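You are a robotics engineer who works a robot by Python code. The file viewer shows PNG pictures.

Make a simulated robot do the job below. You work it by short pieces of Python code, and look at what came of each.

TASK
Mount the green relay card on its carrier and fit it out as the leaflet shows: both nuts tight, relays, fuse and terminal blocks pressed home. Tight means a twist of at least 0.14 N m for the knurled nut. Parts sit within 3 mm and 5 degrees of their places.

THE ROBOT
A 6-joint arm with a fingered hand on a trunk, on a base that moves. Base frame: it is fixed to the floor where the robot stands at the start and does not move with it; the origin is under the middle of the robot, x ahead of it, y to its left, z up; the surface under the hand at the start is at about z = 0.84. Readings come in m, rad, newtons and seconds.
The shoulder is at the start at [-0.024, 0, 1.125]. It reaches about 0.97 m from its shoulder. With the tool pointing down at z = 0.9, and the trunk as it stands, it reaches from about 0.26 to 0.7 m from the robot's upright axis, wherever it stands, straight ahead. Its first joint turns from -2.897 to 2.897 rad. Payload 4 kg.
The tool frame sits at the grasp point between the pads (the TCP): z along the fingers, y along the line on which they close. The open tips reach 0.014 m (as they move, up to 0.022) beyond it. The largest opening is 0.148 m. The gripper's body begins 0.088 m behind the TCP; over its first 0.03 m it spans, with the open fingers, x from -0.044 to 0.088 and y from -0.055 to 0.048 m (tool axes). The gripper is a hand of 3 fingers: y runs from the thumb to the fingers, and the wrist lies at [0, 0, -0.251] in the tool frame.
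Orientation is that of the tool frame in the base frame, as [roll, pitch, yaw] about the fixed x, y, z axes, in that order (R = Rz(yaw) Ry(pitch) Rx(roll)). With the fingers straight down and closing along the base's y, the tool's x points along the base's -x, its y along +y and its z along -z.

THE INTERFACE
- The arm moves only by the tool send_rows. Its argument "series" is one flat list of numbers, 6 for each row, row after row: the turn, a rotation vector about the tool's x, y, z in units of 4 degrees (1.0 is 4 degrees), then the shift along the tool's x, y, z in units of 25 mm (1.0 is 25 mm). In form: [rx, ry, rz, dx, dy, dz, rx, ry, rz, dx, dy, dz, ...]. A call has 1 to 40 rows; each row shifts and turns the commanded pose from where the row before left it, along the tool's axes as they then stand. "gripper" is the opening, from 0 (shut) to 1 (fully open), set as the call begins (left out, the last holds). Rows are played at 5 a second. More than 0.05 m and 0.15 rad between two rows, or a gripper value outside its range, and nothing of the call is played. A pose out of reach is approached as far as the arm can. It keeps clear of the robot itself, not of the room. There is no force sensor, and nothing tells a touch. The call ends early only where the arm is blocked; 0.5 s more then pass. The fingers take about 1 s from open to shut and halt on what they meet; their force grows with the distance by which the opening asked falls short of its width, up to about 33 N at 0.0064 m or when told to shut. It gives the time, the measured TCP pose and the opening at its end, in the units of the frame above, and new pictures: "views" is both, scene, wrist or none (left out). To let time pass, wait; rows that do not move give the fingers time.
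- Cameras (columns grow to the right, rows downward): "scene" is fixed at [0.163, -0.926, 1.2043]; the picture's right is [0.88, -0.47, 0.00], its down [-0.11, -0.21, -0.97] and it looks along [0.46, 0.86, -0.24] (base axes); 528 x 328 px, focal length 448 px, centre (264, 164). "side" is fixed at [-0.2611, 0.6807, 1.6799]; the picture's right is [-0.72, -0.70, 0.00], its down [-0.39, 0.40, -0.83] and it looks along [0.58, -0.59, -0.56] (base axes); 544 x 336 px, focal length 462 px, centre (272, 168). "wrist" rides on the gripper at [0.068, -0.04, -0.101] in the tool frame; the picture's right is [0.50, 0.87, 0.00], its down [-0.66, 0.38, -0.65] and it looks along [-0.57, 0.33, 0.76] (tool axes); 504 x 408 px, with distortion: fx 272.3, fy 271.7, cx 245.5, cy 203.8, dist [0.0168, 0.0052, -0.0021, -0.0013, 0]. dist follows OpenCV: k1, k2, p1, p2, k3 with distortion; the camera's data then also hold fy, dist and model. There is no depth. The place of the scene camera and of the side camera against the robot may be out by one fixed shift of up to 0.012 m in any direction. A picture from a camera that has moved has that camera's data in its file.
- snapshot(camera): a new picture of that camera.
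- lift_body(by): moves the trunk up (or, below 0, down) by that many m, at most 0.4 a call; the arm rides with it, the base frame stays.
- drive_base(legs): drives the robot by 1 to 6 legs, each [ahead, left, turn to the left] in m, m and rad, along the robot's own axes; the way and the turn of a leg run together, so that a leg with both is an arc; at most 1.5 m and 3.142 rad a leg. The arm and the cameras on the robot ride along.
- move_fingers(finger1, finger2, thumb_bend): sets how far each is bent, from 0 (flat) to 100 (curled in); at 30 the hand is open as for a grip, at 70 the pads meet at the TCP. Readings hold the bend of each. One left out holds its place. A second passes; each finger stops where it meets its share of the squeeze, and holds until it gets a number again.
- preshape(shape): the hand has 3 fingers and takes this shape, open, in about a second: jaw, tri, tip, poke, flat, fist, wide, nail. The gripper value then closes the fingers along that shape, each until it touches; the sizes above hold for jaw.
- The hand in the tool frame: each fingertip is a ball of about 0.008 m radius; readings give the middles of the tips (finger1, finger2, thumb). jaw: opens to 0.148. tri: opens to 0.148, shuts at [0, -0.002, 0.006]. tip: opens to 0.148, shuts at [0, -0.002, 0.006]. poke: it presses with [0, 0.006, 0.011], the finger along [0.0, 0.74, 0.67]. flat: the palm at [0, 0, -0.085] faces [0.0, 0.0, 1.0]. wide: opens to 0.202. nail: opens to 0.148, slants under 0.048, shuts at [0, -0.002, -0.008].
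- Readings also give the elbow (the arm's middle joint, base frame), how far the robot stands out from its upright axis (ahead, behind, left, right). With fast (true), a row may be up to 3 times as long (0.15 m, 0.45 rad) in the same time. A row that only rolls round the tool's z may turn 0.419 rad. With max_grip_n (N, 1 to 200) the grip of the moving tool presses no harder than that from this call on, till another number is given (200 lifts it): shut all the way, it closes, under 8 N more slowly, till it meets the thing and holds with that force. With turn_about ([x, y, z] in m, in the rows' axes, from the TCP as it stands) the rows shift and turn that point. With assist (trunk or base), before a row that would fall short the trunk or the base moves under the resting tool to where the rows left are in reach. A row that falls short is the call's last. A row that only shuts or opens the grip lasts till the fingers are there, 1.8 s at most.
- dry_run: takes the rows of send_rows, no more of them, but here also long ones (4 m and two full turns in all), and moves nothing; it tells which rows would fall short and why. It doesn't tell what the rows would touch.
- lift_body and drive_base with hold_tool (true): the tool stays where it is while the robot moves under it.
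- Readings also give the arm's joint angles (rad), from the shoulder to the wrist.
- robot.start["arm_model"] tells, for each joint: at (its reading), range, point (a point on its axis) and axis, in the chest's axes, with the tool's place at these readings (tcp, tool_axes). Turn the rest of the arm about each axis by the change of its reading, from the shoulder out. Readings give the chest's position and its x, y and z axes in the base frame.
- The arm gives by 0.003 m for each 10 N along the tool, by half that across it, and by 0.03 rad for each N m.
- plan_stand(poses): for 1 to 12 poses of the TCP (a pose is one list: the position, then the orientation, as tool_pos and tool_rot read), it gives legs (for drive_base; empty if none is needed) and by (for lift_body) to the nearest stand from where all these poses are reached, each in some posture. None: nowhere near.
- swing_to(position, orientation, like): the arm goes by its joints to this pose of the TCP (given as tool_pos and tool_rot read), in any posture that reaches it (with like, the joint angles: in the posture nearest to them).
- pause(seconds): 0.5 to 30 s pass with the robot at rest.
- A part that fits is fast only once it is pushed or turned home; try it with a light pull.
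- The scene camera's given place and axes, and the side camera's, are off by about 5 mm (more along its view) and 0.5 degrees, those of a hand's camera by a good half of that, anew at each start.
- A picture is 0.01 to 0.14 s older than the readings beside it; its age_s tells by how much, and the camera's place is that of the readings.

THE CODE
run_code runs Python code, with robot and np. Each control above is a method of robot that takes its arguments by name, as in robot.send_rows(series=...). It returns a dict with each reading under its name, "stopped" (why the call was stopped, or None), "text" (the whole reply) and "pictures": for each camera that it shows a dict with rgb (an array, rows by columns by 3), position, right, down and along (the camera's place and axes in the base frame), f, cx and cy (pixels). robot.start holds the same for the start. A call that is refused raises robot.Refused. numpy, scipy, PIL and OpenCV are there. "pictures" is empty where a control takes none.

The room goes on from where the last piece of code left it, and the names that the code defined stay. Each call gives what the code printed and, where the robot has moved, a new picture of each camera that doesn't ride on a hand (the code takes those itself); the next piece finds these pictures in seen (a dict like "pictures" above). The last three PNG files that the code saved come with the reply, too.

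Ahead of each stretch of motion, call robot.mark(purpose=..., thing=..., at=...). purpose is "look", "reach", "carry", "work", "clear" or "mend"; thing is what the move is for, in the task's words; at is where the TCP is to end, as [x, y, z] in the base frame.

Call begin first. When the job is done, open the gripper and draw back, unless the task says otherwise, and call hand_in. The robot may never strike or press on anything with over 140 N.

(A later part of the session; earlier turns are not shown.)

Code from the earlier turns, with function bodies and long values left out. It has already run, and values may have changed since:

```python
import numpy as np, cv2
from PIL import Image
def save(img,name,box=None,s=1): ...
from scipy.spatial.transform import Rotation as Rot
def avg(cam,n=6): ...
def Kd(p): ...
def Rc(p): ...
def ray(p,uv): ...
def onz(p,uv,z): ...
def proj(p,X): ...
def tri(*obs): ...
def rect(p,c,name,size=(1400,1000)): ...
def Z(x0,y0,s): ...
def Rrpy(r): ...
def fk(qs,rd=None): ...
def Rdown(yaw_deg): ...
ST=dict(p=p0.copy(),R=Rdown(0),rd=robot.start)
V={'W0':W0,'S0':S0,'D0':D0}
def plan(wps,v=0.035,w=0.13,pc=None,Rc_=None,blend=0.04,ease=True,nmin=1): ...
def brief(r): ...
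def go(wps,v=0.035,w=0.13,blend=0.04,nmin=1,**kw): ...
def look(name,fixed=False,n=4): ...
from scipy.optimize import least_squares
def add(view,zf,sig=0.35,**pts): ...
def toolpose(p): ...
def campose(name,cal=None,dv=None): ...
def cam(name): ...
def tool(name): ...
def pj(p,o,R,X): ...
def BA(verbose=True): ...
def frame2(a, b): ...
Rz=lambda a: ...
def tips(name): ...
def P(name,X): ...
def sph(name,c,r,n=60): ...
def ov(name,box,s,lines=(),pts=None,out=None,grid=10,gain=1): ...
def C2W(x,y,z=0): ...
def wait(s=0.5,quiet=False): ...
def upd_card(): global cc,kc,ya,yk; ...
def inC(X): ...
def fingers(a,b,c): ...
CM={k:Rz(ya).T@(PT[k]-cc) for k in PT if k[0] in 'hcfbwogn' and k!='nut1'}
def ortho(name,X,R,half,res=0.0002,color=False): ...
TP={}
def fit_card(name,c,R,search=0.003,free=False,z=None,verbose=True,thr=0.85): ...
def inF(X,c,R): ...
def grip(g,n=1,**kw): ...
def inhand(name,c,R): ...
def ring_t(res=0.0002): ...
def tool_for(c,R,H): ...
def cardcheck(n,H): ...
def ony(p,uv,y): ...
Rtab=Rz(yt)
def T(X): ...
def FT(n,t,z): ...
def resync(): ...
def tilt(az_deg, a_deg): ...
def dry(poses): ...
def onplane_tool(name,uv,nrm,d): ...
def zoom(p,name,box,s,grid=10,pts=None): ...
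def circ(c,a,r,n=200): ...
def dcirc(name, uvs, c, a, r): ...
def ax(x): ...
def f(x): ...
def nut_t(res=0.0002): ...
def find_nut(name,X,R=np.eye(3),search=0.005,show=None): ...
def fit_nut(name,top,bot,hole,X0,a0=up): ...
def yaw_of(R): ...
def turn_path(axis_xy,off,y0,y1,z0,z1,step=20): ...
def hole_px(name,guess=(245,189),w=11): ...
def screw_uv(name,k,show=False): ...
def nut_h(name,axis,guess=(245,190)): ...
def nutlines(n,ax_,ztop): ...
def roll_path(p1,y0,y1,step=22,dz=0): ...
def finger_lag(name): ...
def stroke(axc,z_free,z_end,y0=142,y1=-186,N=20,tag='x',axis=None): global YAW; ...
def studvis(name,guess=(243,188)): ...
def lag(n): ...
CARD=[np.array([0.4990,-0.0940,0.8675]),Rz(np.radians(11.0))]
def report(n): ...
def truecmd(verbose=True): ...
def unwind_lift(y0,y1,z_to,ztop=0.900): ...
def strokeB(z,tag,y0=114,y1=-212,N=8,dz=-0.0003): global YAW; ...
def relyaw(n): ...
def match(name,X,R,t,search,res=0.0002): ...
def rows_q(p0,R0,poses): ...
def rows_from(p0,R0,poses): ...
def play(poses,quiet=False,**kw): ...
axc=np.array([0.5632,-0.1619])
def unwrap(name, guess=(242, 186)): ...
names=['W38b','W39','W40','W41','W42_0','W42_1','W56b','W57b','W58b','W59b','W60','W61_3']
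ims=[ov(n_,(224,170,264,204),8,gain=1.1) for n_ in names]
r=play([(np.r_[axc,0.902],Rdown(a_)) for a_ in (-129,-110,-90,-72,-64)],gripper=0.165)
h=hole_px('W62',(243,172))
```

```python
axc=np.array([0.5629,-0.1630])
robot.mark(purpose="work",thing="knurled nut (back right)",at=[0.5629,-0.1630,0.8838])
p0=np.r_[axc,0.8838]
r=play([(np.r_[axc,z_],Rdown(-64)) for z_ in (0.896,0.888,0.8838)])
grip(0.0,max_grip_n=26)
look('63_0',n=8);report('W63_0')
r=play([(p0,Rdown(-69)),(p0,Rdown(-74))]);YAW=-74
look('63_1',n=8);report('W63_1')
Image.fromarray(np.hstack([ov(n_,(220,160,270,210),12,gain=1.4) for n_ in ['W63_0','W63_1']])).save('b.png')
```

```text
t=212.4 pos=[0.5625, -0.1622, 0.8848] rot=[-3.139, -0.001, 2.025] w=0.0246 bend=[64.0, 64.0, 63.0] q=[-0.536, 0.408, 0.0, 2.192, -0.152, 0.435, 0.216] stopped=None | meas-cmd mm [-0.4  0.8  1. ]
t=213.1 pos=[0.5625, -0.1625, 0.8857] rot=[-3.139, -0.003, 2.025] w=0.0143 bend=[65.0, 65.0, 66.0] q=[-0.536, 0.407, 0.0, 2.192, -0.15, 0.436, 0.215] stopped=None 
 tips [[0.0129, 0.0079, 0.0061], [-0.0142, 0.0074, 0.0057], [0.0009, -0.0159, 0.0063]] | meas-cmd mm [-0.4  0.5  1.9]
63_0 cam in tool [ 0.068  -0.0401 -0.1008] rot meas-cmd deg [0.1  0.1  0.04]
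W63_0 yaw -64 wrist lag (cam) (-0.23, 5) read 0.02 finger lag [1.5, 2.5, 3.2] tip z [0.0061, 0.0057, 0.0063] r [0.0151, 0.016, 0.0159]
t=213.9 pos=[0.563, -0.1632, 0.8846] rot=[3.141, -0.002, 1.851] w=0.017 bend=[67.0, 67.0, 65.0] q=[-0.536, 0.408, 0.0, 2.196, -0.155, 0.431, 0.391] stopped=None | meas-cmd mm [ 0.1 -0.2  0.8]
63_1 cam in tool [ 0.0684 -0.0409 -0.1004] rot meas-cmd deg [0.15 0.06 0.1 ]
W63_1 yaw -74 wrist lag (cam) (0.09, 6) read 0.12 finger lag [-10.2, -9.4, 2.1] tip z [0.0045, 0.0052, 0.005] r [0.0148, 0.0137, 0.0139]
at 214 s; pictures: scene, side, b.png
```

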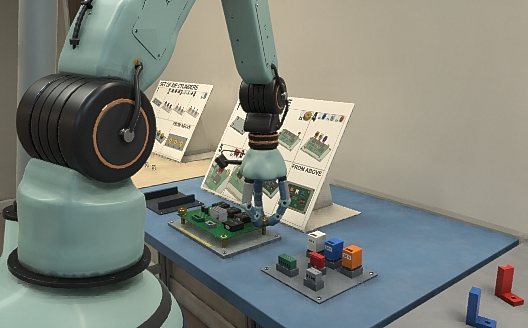

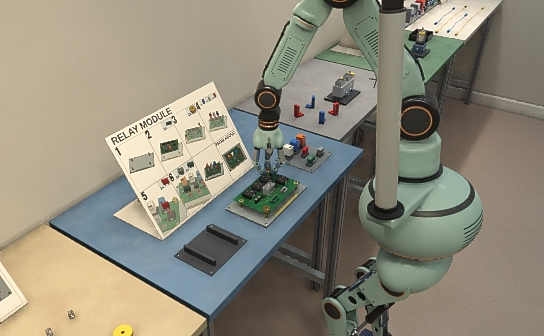

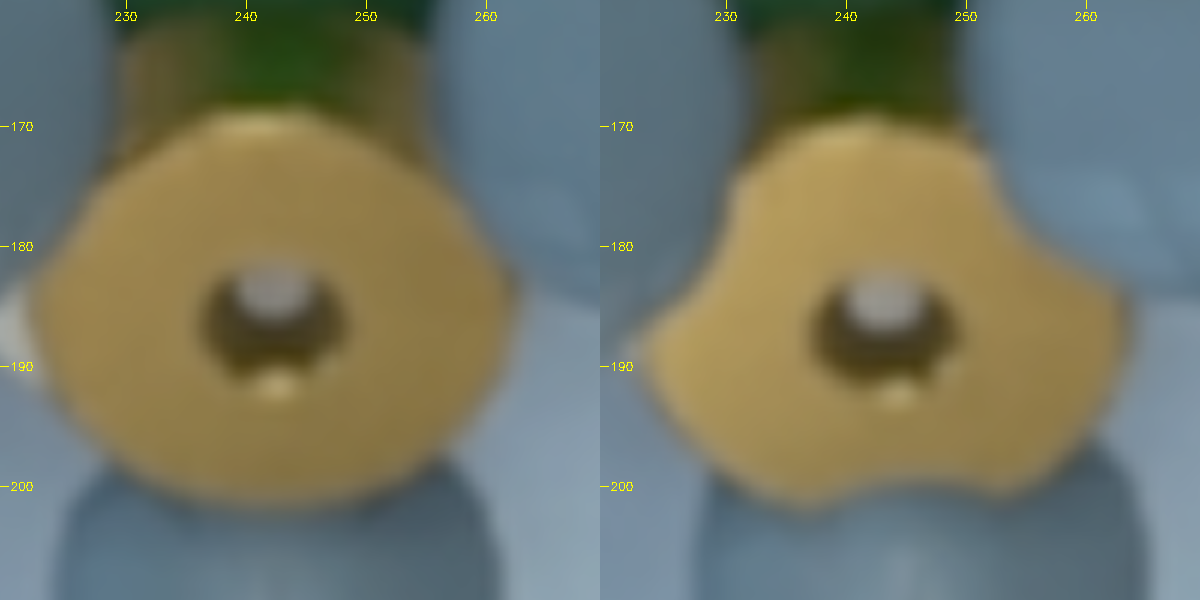

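```python
r=play([(p0,Rdown(-79)),(p0,Rdown(-84))]);YAW=-84
look('63_2',n=8);report('W63_2')
Image.fromarray(np.hstack([ov(n_,(220,160,270,210),10,gain=1.4) for n_ in ['W63_0','W63_1','W63_2']])).save('b.png')
Image.fromarray(np.vstack([unwrap(n_,hole_px(n_,(243,187))) for n_ in ['W63_0','W63_1','W63_2']])).save('a.png')
```

```text
t=214.7 pos=[0.5628, -0.1629, 0.8845] rot=[3.141, -0.004, 1.68] w=0.0173 bend=[67.0, 67.0, 65.0] q=[-0.534, 0.408, 0.0, 2.197, -0.154, 0.428, 0.562] stopped=None | meas-cmd mm [-0.1  0.1  0.7]
63_2 cam in tool [ 0.0679 -0.0397 -0.1008] rot meas-cmd deg [0.09 0.02 0.26]
W63_2 yaw -84 wrist lag (cam) (0.08, 6) read 0.23 finger lag [-10.2, -13.8, 2.1] tip z [0.0045, 0.0054, 0.005] r [0.0148, 0.014, 0.0139]
at 215 s; pictures: scene, side, b.png, a.png
```

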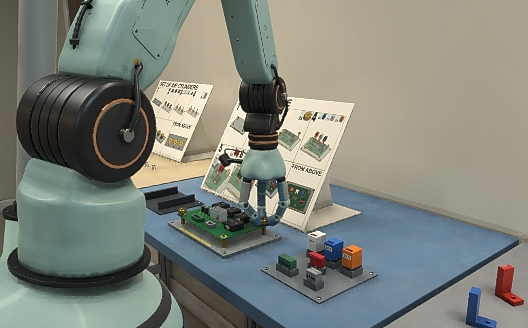

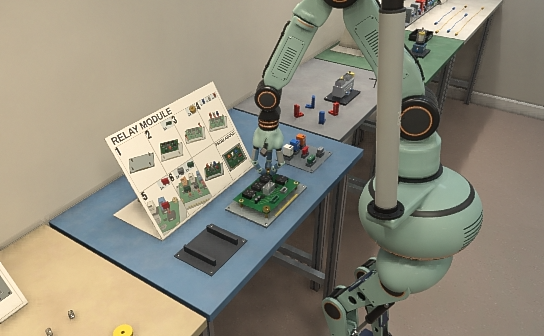

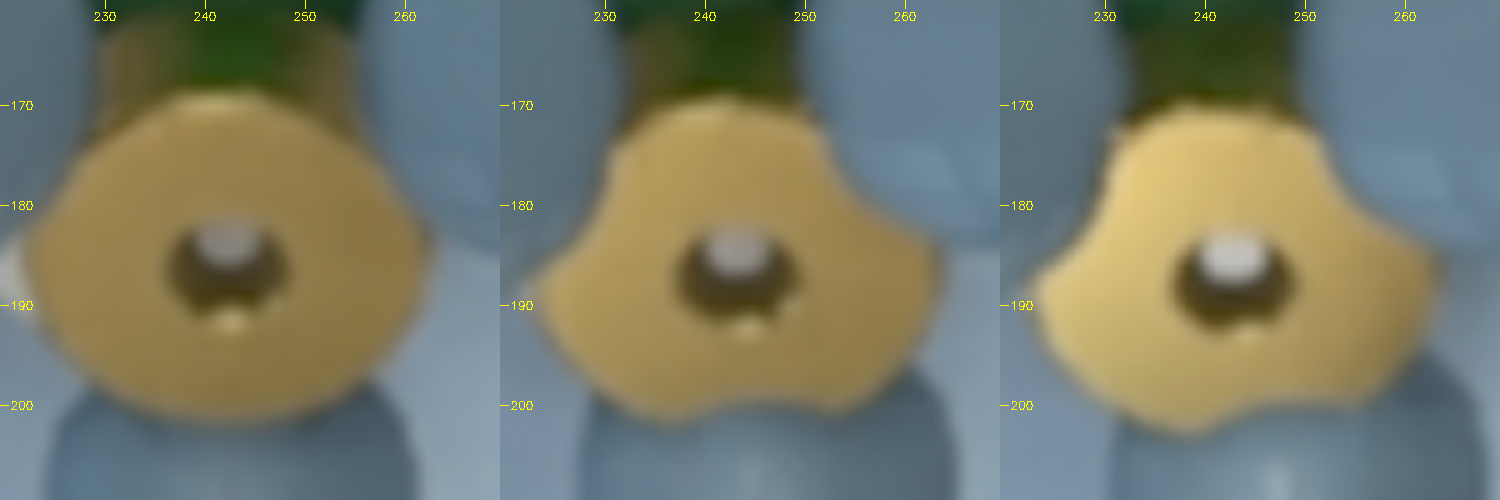

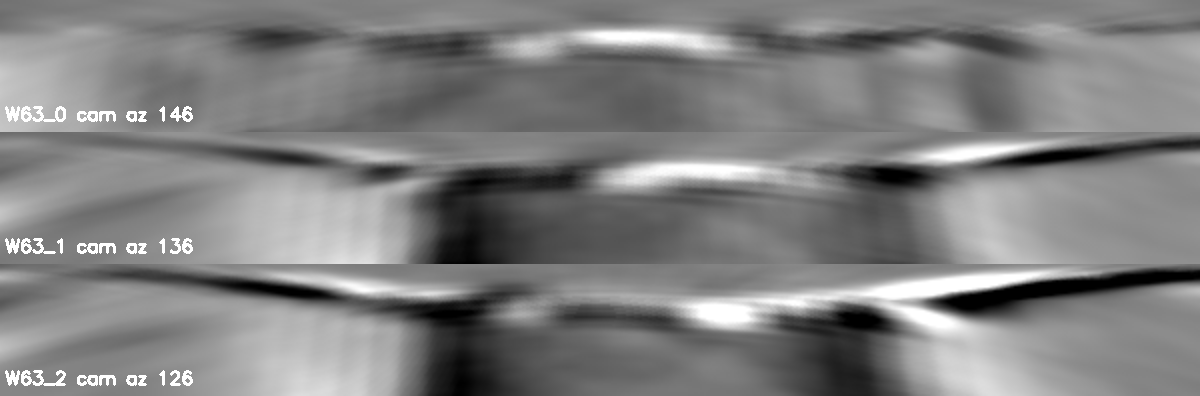

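```python
r=play([(p0,Rdown(-84)),(p0,Rdown(-89)),(p0,Rdown(-93))],gripper=0.0,max_grip_n=33);YAW=-93
look('63_3',n=8);report('W63_3')
Image.fromarray(np.hstack([ov(n_,(220,160,270,210),10,gain=1.4) for n_ in ['W63_1','W63_2','W63_3']])).save('b.png')
Image.fromarray(np.vstack([unwrap(n_,hole_px(n_,(243,187))) for n_ in ['W63_1','W63_2','W63_3']])).save('a.png')
```

```text
t=216.4 pos=[0.5627, -0.1627, 0.8844] rot=[3.14, -0.002, 1.53] w=0.0176 bend=[67.0, 67.0, 65.0] q=[-0.538, 0.408, 0.0, 2.197, -0.159, 0.428, 0.719] stopped=None | meas-cmd mm [-0.2  0.3  0.6]
63_3 cam in tool [ 0.0689 -0.0405 -0.101 ] rot meas-cmd deg [-0.14 -0.1   0.67]
W63_3 yaw -93 wrist lag (cam) (0.49, 6) read 0.68 finger lag [-10.2, -13.8, -1.6] tip z [0.0045, 0.0054, 0.0038] r [0.0148, 0.014, 0.0141]
at 216 s; pictures: scene, side, b.png, a.png
```

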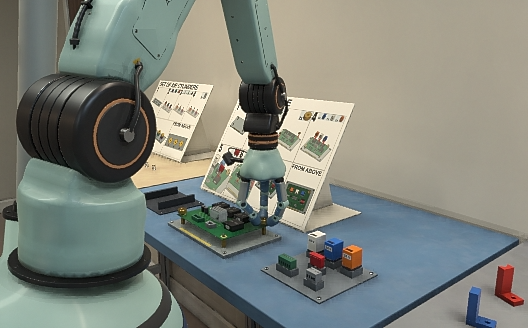

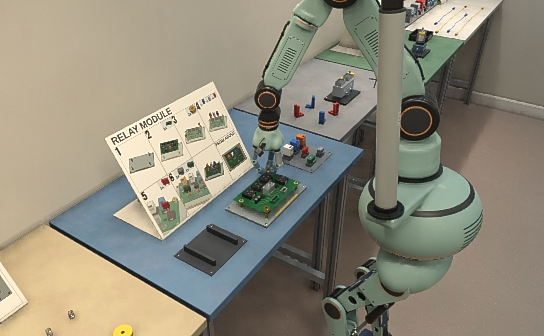

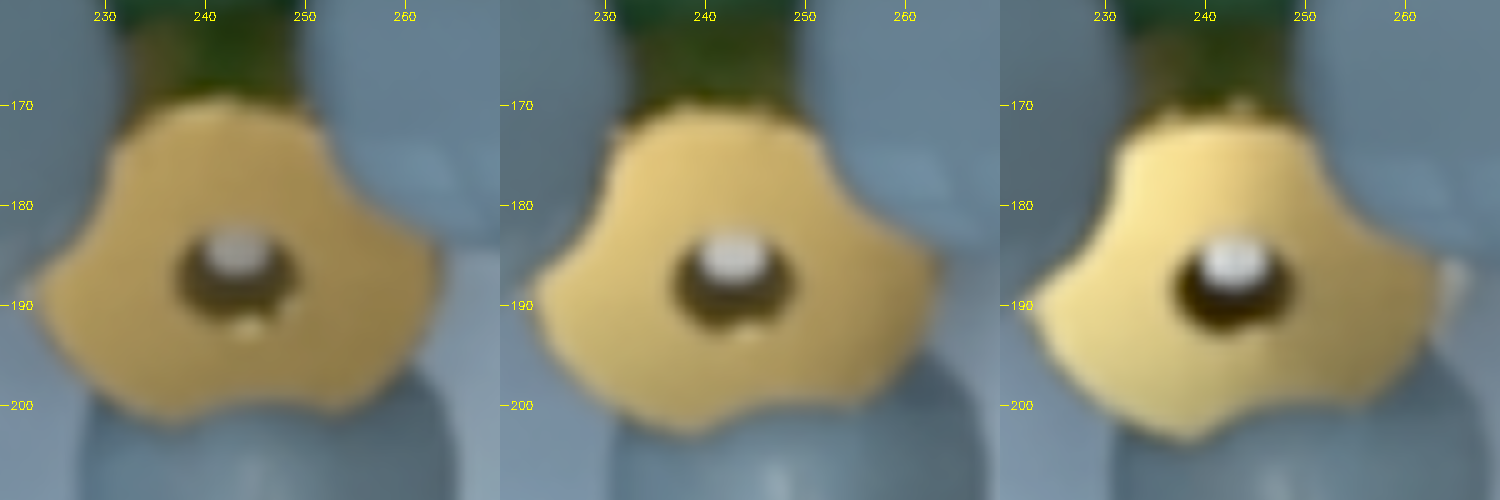

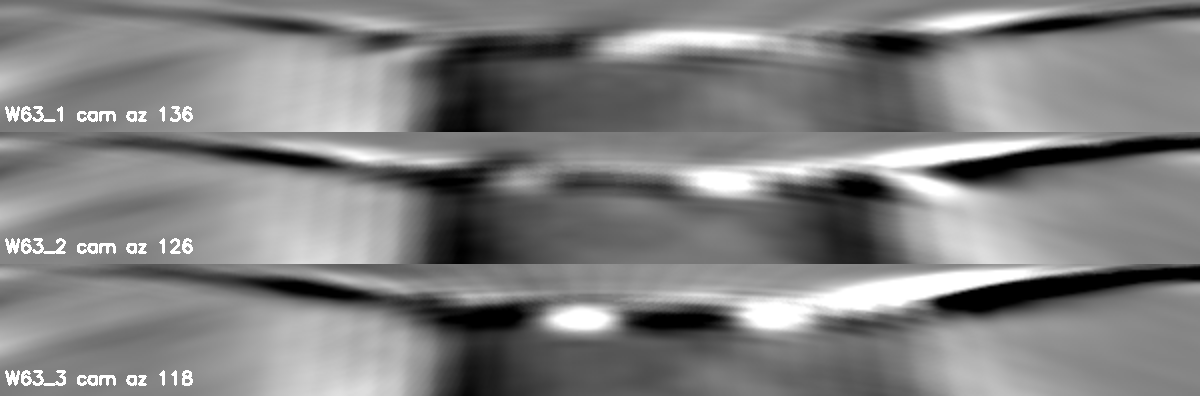

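```python
c=FT(533,-452,880)
for k in V:
    if k[0]!='W':continue
    try:
        uv=P(k,c[None])[0]; cc=cam(k)
        d=np.linalg.norm(cc['position']-c); 
        if 0<uv[0]<504 and 0<uv[1]<408 and (c-cc['position'])@cc['along']>0: print(k,np.round(uv),round(d,3),np.round(T(cc['position'])))
    except Exception as e: print(k,e)
```

```text
W1 [ 11. 258.] 0.575 [ 356.   24. 1150.]
W2 [127. 368.] 0.622 [ 444.  137. 1060.]
W3 [122. 399.] 0.614 [ 435.  139. 1016.]
W8 [139. 376.] 0.568 [ 434.   85. 1036.]
W9 [190. 350.] 0.378 [ 415. -117. 1009.]
W10 [188. 359.] 0.375 [ 416. -116.  999.]
W11 [187. 361.] 0.373 [ 416. -117.  998.]
W12 [187. 367.] 0.372 [ 416. -117.  992.]
W13 [81. 32.] 0.361 [ 364. -441. 1199.]
W14 [326. 240.] 0.506 [ 531. -845. 1199.]
W28 [250. 398.] 0.456 [395. -31. 987.]
W40 [147. 394.] 0.449 [370. -46. 985.]
W41 [148. 394.] 0.45 [370. -46. 984.]
W42_0 [203. 398.] 0.452 [384. -38. 984.]
W42_1 [261. 397.] 0.454 [400. -31. 984.]
W43 [326. 394.] 0.451 [419. -28. 984.]
W44 [327. 394.] 0.451 [420. -28. 985.]
W59b [ 88. 314.] 0.272 [ 461. -214.  989.]
W60 [ 86. 318.] 0.269 [ 461. -216.  986.]
W61_0 [140. 332.] 0.276 [ 476. -203.  984.]
W61_1 [191. 340.] 0.282 [ 493. -193.  984.]
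W61_2 [255. 343.] 0.284 [ 519. -189.  985.]
W61_3 [290. 340.] 0.281 [ 532. -191.  985.]
W61_4 [325. 337.] 0.279 [ 544. -193.  985.]
W61_5 [356. 335.] 0.282 [ 564. -192.  985.]
W61_6 [356. 335.] 0.282 [ 564. -192.  985.]
W62 [106. 301.] 0.279 [ 464. -212. 1004.]
W63_0 [100. 322.] 0.272 [ 463. -212.  986.]
W63_1 [138. 333.] 0.276 [ 473. -204.  985.]
W63_2 [173. 339.] 0.28 [ 486. -197.  985.]
W63_3 [204. 342.] 0.283 [ 497. -192.  985.]
at 216 s; pictures: none, as the robot has not moved
```

```python
a=ov('W61_3',(240,300,345,385),8,gain=1.2);b=ov('W63_3',(150,300,255,385),8,gain=1.2)
Image.fromarray(np.hstack([a,b])).save('a.png')
a=ov('W13',(20,0,140,90),7,gain=1.2);b=ov('W14',(285,205,375,272),9,gain=1.2)
h=min(a.shape[0],b.shape[0]);Image.fromarray(np.hstack([a[:h],b[:h]])).save('b.png')
zoom(V['S61_6'],'c.png',(255,220,385,305),11)
```

```text
at 216 s; pictures: a.png, b.png, c.png
```

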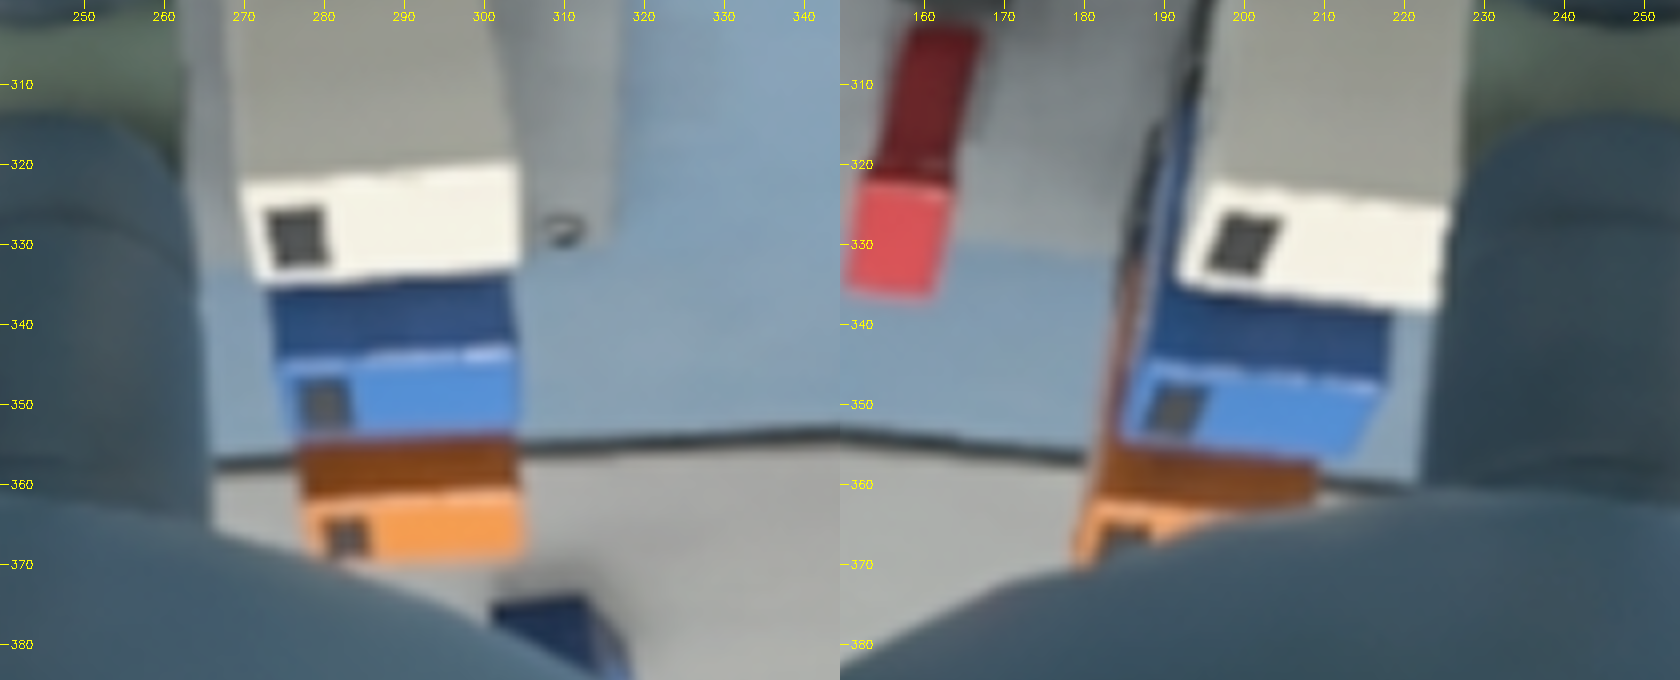

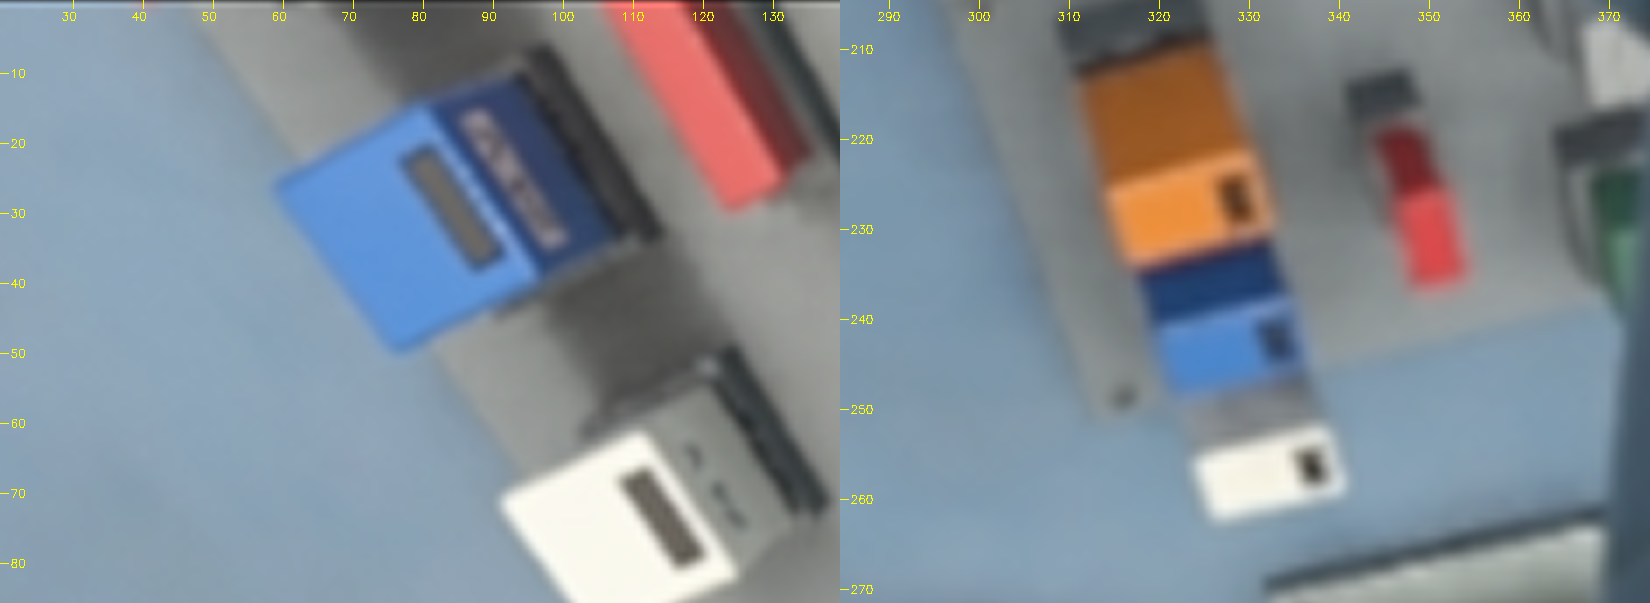

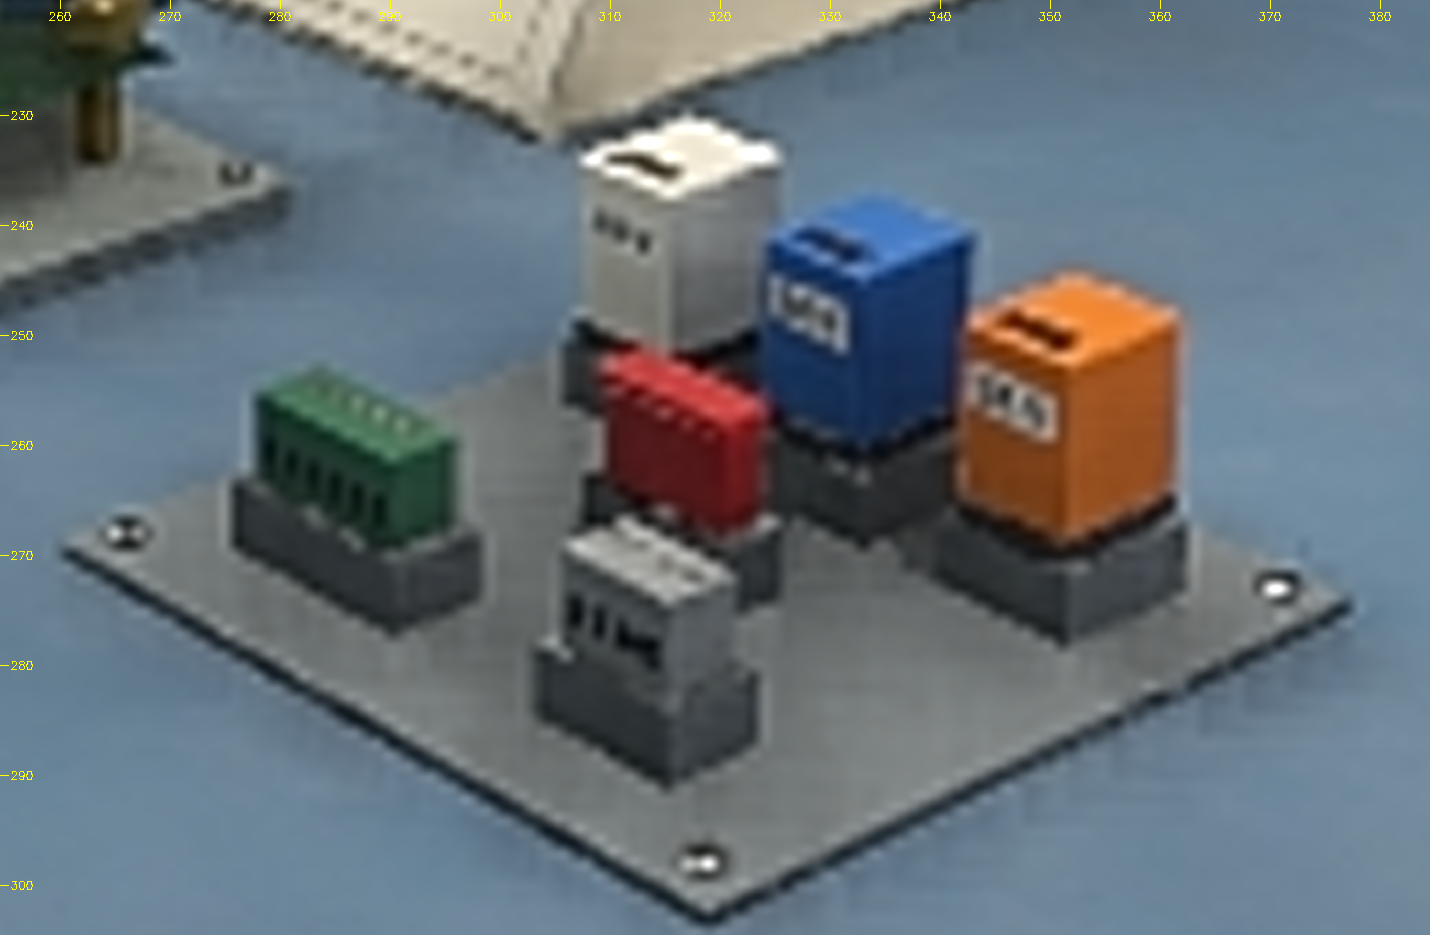

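```python
def prof(name,A,B,w=3.0,ns=None):
    """mean colour profile across the projected segment A-B; gives offsets, profile, mid pixel, normal"""
    uv=P(name,np.array([A,B]));L=np.linalg.norm(uv[1]-uv[0]);ns=ns or max(3,int(L*1.5))
    s=np.linspace(0,1,ns)[:,None];q=P(name,np.array(A)*(1-s)+np.array(B)*s)
    d=(uv[1]-uv[0])/L;nr=np.array([-d[1],d[0]]);o=np.arange(-w-1,w+1.01,0.125)
    g=(q[:,None,:]+o[None,:,None]*nr).astype(np.float32)
    H_,W_=V[name]['rgb'].shape[:2]
    if g[...,0].min()<1 or g[...,1].min()<1 or g[...,0].max()>W_-2 or g[...,1].max()>H_-2: return None
    if 'f32' not in V[name]: V[name]['f32']=V[name]['rgb'].astype(np.float32)
    pr=cv2.remap(V[name]['f32'],g[...,0],g[...,1],cv2.INTER_CUBIC).mean(0)
    return o,pr,P(name,((np.array(A)+np.array(B))/2)[None])[0],nr
from scipy.ndimage import gaussian_filter1d
def edge_at(name,A,B,w=2.0,thr=5):
    r=prof(name,A,B,w)
    if r is None: return None
    o,pr,m,nr=r
    gr=np.linalg.norm(gaussian_filter1d(pr,4,axis=0,order=1,mode='nearest'),axis=1)*8/1.73
    c=[i for i in range(1,len(o)-1) if abs(o[i])<=w and gr[i]>=gr[i-1] and gr[i]>gr[i+1] and gr[i]>thr]
    if not c: return None
    i=max(c,key=lambda i:gr[i]*np.exp(-(o[i]/w)**2/2));a,b,c_=gr[i-1:i+2]
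    return m+nr*(o[i]+0.125*(a-c_)/(2*(a-2*b+c_))),nr,gr[i]
def fit_edges(model,x0,views,prior=None,ws=(2.5,1.5,1.2),seg=2,verbose=True,thr=5,sig=0.3):
    """model(x,name)->list of (A,B) in the base frame; x in handy units (mm, deg)"""
    x=np.array(x0,float);x00=x.copy()
    for w in ws:
        ob=[]
        for nm in views:
            for j,(A,B) in enumerate(model(x,nm)):
                for k in range(seg):
                    f0,f1=0.1+0.8*k/seg,0.1+0.8*(k+1)/seg
                    e=edge_at(nm,A+(B-A)*f0,A+(B-A)*f1,w,thr)
                    if e is not None: ob.append((nm,j,(f0+f1)/2,e[0],e[1]))
        def f(x):
            out=[]
            for nm in views:
                E=model(x,nm);oo=[o for o in ob if o[0]==nm]
                if not oo: continue
                q=P(nm,np.array([E[o[1]][0]*(1-o[2])+E[o[1]][1]*o[2] for o in oo]))
                out+=[(q[i]-o[3])@o[4]/sig for i,o in enumerate(oo)]
            out=np.array(out)
            if prior is not None: out=np.r_[out,(x-x00)/np.array(prior)]
            return out
        s=least_squares(f,x,loss='soft_l1',diff_step=None,x_scale=1.0);x=s.x
    res=f(x)[:len(ob)]*sig;sd=np.sqrt(np.diag(np.linalg.pinv(s.jac.T@s.jac)))
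    if verbose: print('x',np.round(x,2),'sd',np.round(sd,2),'n',len(ob),'rms',round(float(np.sqrt(np.mean(res**2))),2))
    return x,ob,res
def lines_of(name,E): return [P(name,np.linspace(A,B,6)) for A,B in E]
def box_edges(c,R,dx,dy,h,camp,top=True,vert=(0.0,1.0),bottom=False):
    """c = middle of the top face, z up; only edges that the camera sees"""
    cl=R.T@(camp-c);W=lambda x,y,z:c+R@np.array([x,y,z])
    a,b=dx/2,dy/2;E=[]
    if top: E+=[(W(-a,-b,0),W(-a,b,0)),(W(-a,b,0),W(a,b,0)),(W(a,b,0),W(a,-b,0)),(W(a,-b,0),W(-a,-b,0))]
    for sx in(-1,1):
        for sy in(-1,1):
            if sx*cl[0]>a or sy*cl[1]>b:
                if vert: E.append((W(sx*a,sy*b,-h*vert[0]),W(sx*a,sy*b,-h*vert[1])))
    if bottom:
        for sx in(-1,1):
            if sx*cl[0]>a: E.append((W(sx*a,-b,-h),W(sx*a,b,-h)))
            if sx*cl[1]>b: E.append((W(-a,sx*b,-h),W(a,sx*b,-h)))
    return E
def relay_top(x,nm):
    c=FT(*x[:3]);R=Rtab@Rz(np.radians(x[3])) if abs(Rz(1)[0,0]-np.cos(1))<1e-6 else Rtab@Rz(x[3])
    return box_edges(c,R,x[4]*1e-3,x[5]*1e-3,0.03,cam(nm)['position'],vert=None)
print(Rz(1))
RZ=lambda d:Rot.from_euler('z',d,degrees=True).as_matrix()
RX={}
for k,t_,vs in (('white',-410,['W61_3','W61_4','W63_3','W14','W13','S61_6']),('blue',-452,['W61_3','W61_4','W63_3','W14','W13','S61_6']),('orange',-494,['W61_3','W61_4','W14','S61_6'])):
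    RX[k],ob,res=fit_edges(relay_top,[533,t_,887,0,26,22],vs,prior=[3,3,3,2,3,3])
ims=[]
for nm,bx in (('W61_3',(255,300,325,385)),('W14',(295,200,365,285)),('W13',(55,0,125,85)),('S61_6',(300,215,370,300))):
    ims.append(ov(nm,bx,6,lines=sum([lines_of(nm,relay_top(RX[k],nm)) for k in RX],[])))
Image.fromarray(np.hstack(ims)).save('a.png')
```

```text
[[ 0.5403 -0.8415  0.    ]
 [ 0.8415  0.5403  0.    ]
 [ 0.      0.      1.    ]]
x [ 532.98 -410.14  887.49    0.21   24.68   22.49] sd [0.08 0.18 0.1  0.8  0.16 0.32] n 46 rms 0.35
x [ 532.64 -452.31  887.39    0.26   25.18   22.25] sd [0.11 0.16 0.11 0.95 0.22 0.29] n 48 rms 0.49
x [ 532.69 -493.73  887.27   -0.04   24.65   22.98] sd [0.12 0.24 0.11 1.06 0.24 0.49] n 32 rms 0.3
at 216 s; pictures: a.png
```

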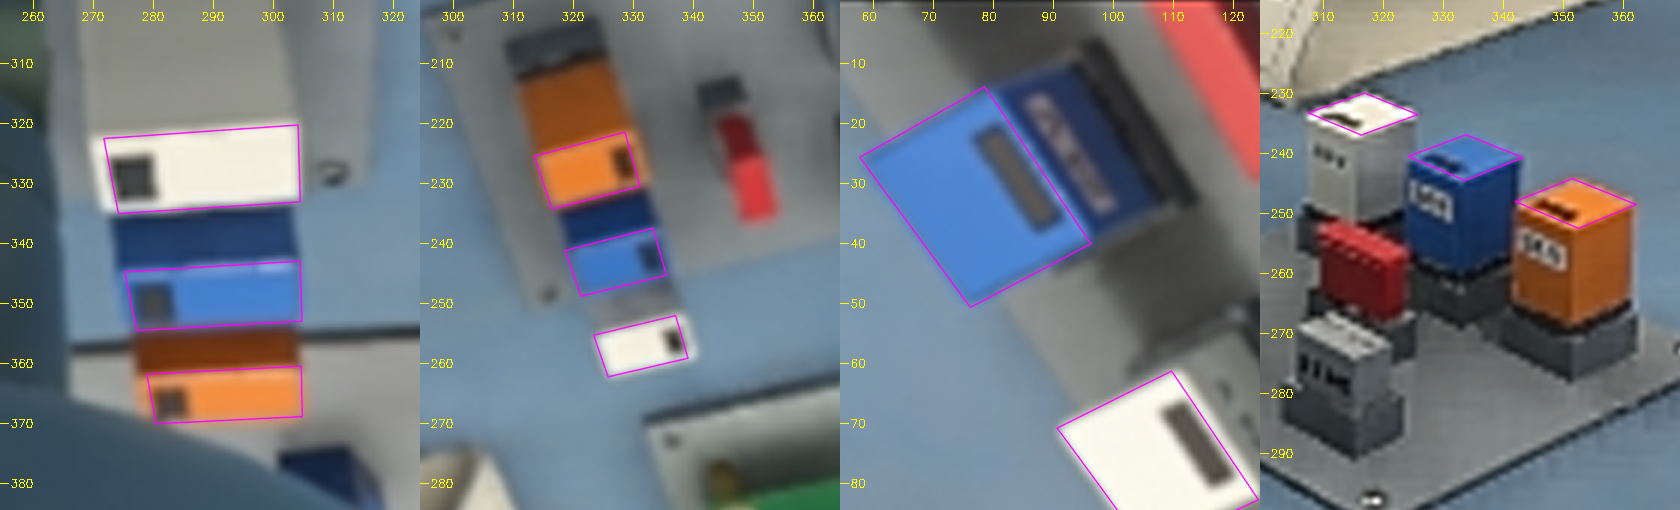

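```python
print({k:np.round(v*1e3,1) for k,v in CM.items()});print(list(TP))
cs=CARD[0]+CARD[1]@np.array([0.0297,0.006,0.0145])
for k in V:
    if k[0]!='W':continue
    uv=P(k,cs[None])[0]; cc=cam(k);d=np.linalg.norm(cc['position']-cs)
    if 0<uv[0]<504 and 0<uv[1]<408 and (cs-cc['position'])@cc['along']>0 and d<0.25: print(k,np.round(uv),round(d,3),np.round(CARD[1].T@(cc['position']-CARD[0])*1e3))
Image.fromarray(np.hstack([ov('W62',(0,0,504,408),1.8,grid=50),ov('W44',(0,0,504,408),1.8,grid=50)])).save('a.png')
```

```text
{'hFR': array([-50. , -80.1,  -0. ]), 'hFL': array([-50.,  80.,  -0.]), 'hBR': array([ 50., -80.,   0.]), 'hBL': array([35.8, 80.2, -0. ]), 'cFR': array([-59.8, -89.4,  -0. ]), 'cFL': array([-60.2,  88.8,  -0. ]), 'cBR': array([ 59.4, -89.5,  -0. ]), 'cBL': array([59.3, 89.8, -0. ]), 'fR': array([-12. , -67.4,  14.5]), 'fL': array([-12.1, -52.3,  14.5]), 'bR': array([ 24.8, -43.9,  14.5]), 'bL': array([ 24.8, -31.9,  14.5]), 'bB': array([ 37. , -37.8,  14.5]), 'wR': array([24.9,  0. , 14.5]), 'wL': array([24.9, 12.1, 14.5]), 'wB': array([37. ,  6.1, 14.5]), 'oR': array([24.7, 44. , 14.5]), 'oL': array([24.7, 56. , 14.5]), 'oB': array([36.8, 50.1, 14.4]), 'cap1': array([-6.2, 53. , 14. ]), 'cap2': array([-6.2, 65.9, 13.8]), 'hsFR': array([-16.2, -14.1,  24. ]), 'hsFL': array([-17.2,  20.1,  24. ]), 'hsBR': array([  3., -14.,  24.]), 'hsBL': array([ 3. , 20.1, 24. ]), 'gFR': array([-50.9, -30.3,   8.2]), 'gFL': array([-50.9, -14.5,   8.2]), 'gBL': array([-37. ,  -8.8,   8.2]), 'gBR': array([-37.3, -34.8,   8.3]), 'nFR': array([-50.7,  14.8,   8.2]), 'nFL': array([-50.8,  40.6,   8.2]), 'nBL': array([-37.2,  45.7,   8.2]), 'nBR': array([-37.4,  10.8,   8.3])}
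['hFR', 'hBR', 'hBL', 'fR', 'fL', 'bR', 'bL', 'bB', 'wR', 'wL', 'wB', 'oR', 'oL', 'oB', 'cap1', 'cap2', 'hFL']
W9 [306. 185.] 0.167 [-56.  73. 142.]
W10 [307. 196.] 0.16 [-55.  74. 132.]
W11 [307. 197.] 0.158 [-55.  73. 130.]
W12 [310. 204.] 0.154 [-55.  73. 125.]
W27 [ 67. 239.] 0.19 [-123.   41.  121.]
W28 [322. 294.] 0.214 [-77. 159. 120.]
W37a [ 98. 266.] 0.199 [-130.   62.  119.]
W39 [490.  85.] 0.141 [ 42. 100. 119.]
W40 [266. 304.] 0.216 [-101.  143.  118.]
W41 [267. 305.] 0.216 [-102.  143.  117.]
W42_0 [297. 301.] 0.213 [-88. 152. 117.]
W42_1 [328. 293.] 0.21 [-72. 159. 117.]
W43 [364. 281.] 0.204 [-53. 162. 116.]
W44 [363. 279.] 0.204 [-52. 162. 117.]
W52 [187. 242.] 0.21 [ 104. -138.  149.]
W53 [183. 274.] 0.197 [ 107. -139.  123.]
W54 [113. 239.] 0.18 [130. -97. 122.]
W55 [113. 238.] 0.18 [131. -97. 123.]
W56a [181. 274.] 0.196 [ 105. -139.  123.]
W56b [108. 237.] 0.179 [129. -99. 122.]
W57a [181. 275.] 0.196 [ 105. -139.  122.]
W57b [109. 239.] 0.18 [129. -98. 122.]
W58a [182. 275.] 0.195 [ 106. -139.  121.]
W58b [109. 239.] 0.179 [129. -98. 121.]
W59a [180. 275.] 0.196 [ 105. -140.  121.]
W59b [398.   0.] 0.118 [ -9. -24. 122.]
W61_5 [66. 58.] 0.121 [ 93.  -1. 117.]
W61_6 [66. 58.] 0.121 [ 93.  -1. 117.]
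at 216 s; pictures: a.png
```

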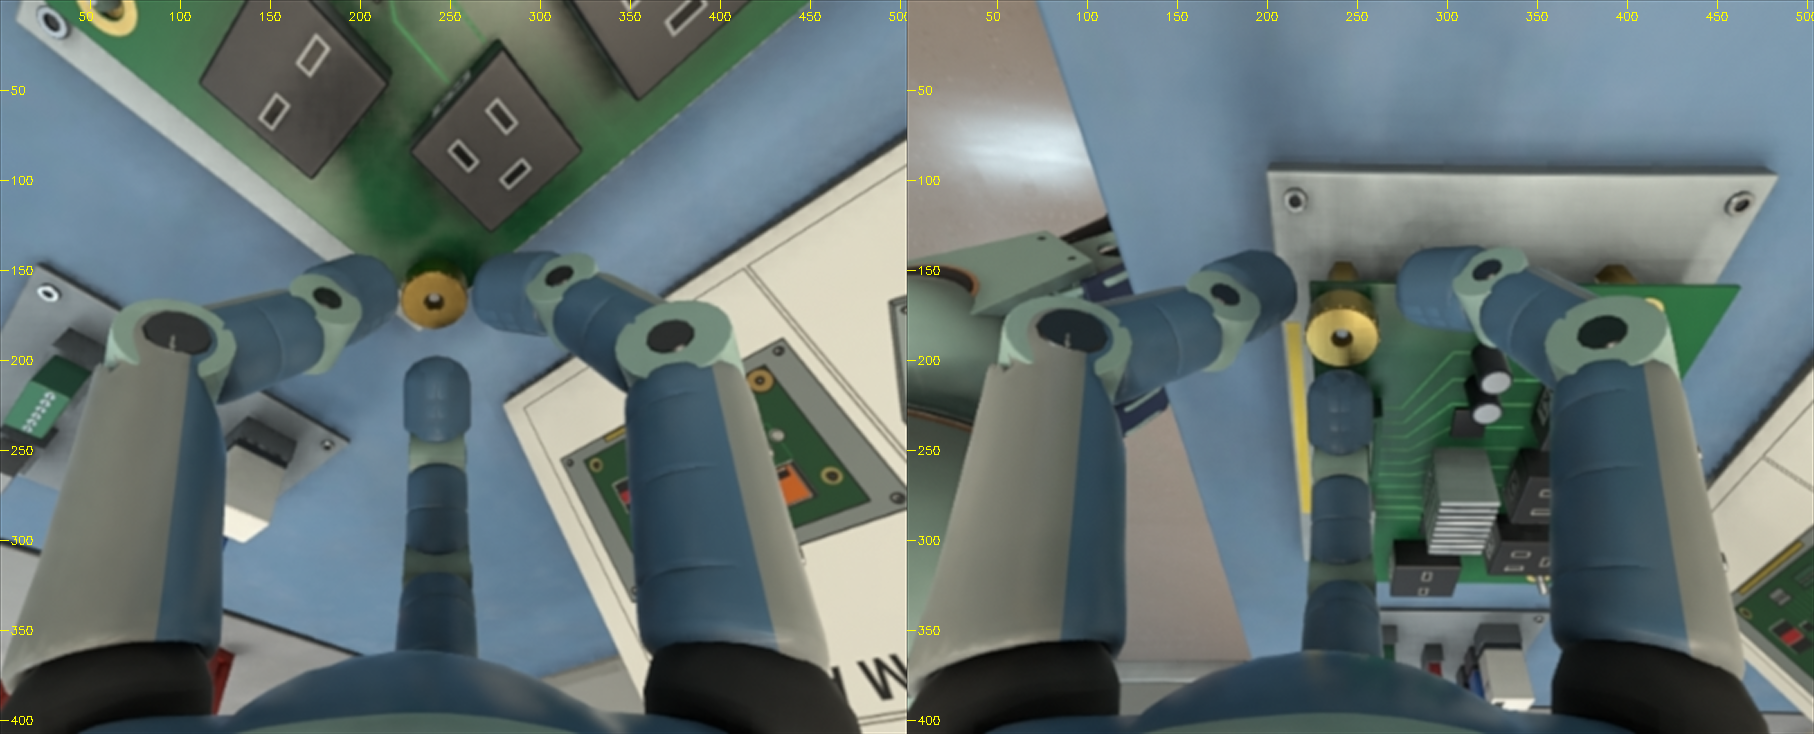

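```python
bend_for=lambda r:30+(82-r)/74*40
PSI=-90+11.35
robot.mark(purpose="clear",thing="knurled nut (back right)",at=[0.5629,-0.1630,0.92])
fingers(bend_for(21.5),bend_for(21.5),bend_for(30.5))
pg=FT(532+8.5,-494,885.4)
robot.mark(purpose="reach",thing="orange relay",at=list(map(float,pg)))
go([(np.r_[axc,0.925],Rdown(-91)),(pg+[0,0,0.045]+FT(0,25,0),Rdown(PSI)),(pg+[0,0,0.026],Rdown(PSI))],v=0.04,blend=0.02)
look('64',True,n=6)
print(ST['rd']['fingertips'])
E=sum([lines_of('W64',relay_top([532,t_,887.4,0,26,22],'W64')) for t_ in(-410,-452,-494)],[])
ov('W64',(130,20,360,250),4.5,lines=E,out='a.png')
```

```text
t=218.3 pos=[0.5616, -0.1633, 0.8848] rot=[-3.141, -0.002, 1.522] w=0.0324 bend=[62.0, 62.0, 57.0] q=[-0.538, 0.405, 0.0, 2.199, -0.157, 0.429, 0.726] stopped=None 
 tips [[0.0194, 0.0106, 0.0058], [-0.0198, 0.0118, 0.0058], [0.0, -0.0314, 0.0058]] | meas-cmd mm [-1.3 -0.3  1. ]
t=220.5 pos=[0.6275, -0.3776, 0.9093] rot=[-3.141, -0.005, 1.77] w=0.0327 bend=[62.0, 62.0, 57.0] q=[0.038, 0.342, 0.0, 2.157, 0.017, 0.513, -0.251] stopped=None | meas-cmd mm [ 0.4  0.3 -2.1]
64 cam in tool [ 0.0677 -0.0405 -0.1032] rot meas-cmd deg [0.14 0.05 0.01]
[[0.0194, 0.0106, 0.0058], [-0.0198, 0.0118, 0.0058], [0.0, -0.0314, 0.0058]]
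at 220 s; pictures: scene, side, a.png
```

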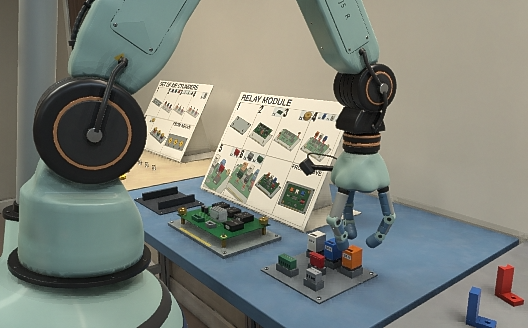

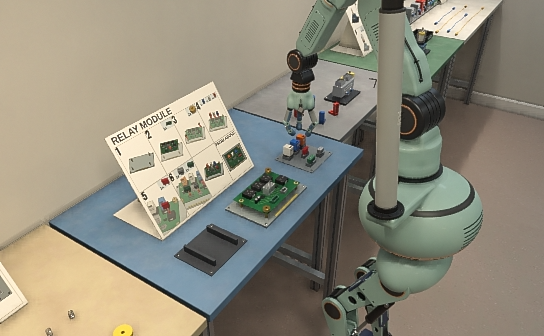

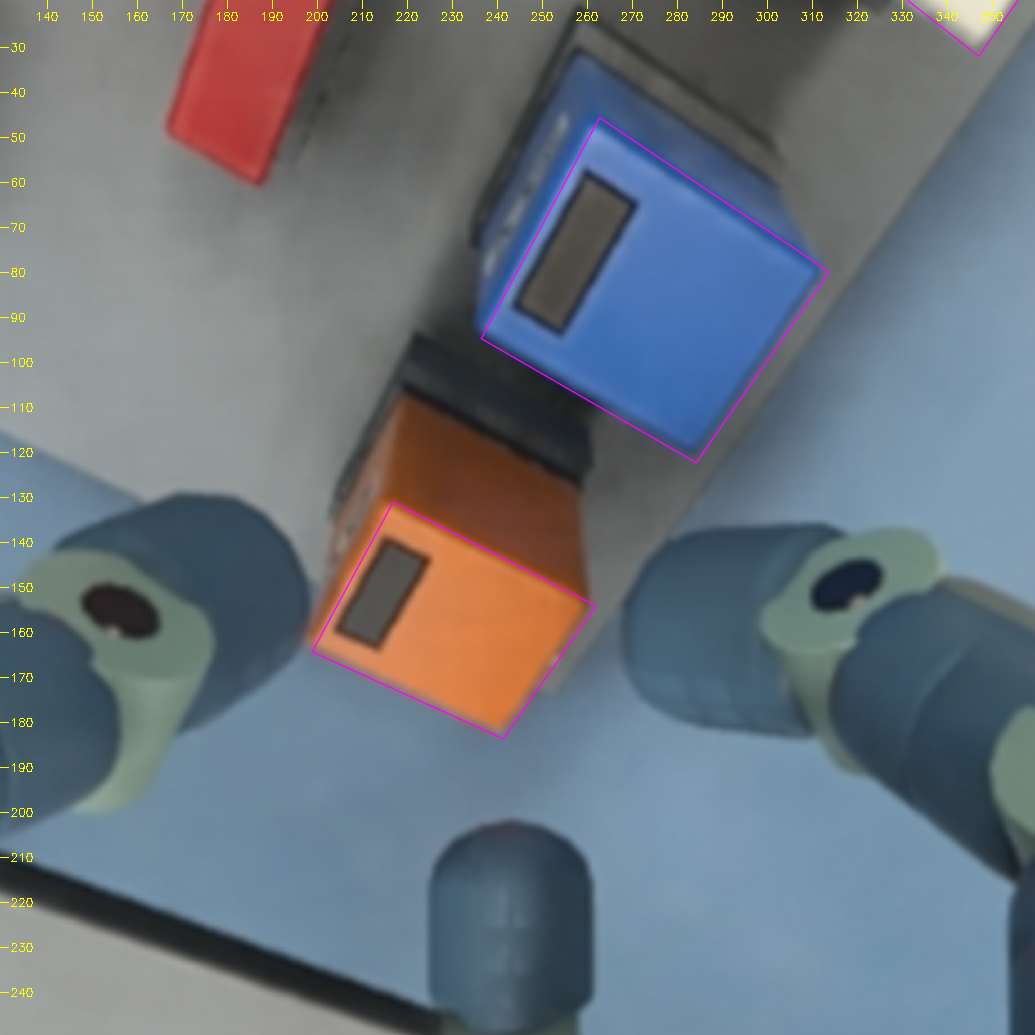

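```python
ov('W64',(0,0,504,408),3,out='a.png',grid=20,gain=1.2)
ov('W64',(190,85,275,190),11,out='b.png',gain=1.6)
Zb=Z(130,20,4.5)
for nm_,pp in (('or',[(386,539),(430,559),(380,650),(336,632)]),('bl',[(587,170),(637,203),(563,336),(514,307)])):
    print(nm_,[T(onz(cam('W64'),Zb(*q),0.8874)) for q in pp])
print(T(tool('W64')[0]),T(ST['p']))
```

```text
or [array([ 520.2, -487.4,  887.4]), array([ 525.6, -487.1,  887.4]), array([ 525.9, -500.8,  887.4]), array([ 520.3, -501.1,  887.4])]
bl [array([ 520.2, -445.1,  887.4]), array([ 525.7, -445.1,  887.4]), array([ 525.9, -458.8,  887.4]), array([ 520.3, -458.8,  887.4])]
[ 540.1 -494.3  910.6] [ 540.5 -494.   911.4]
at 220 s; pictures: a.png, b.png
```

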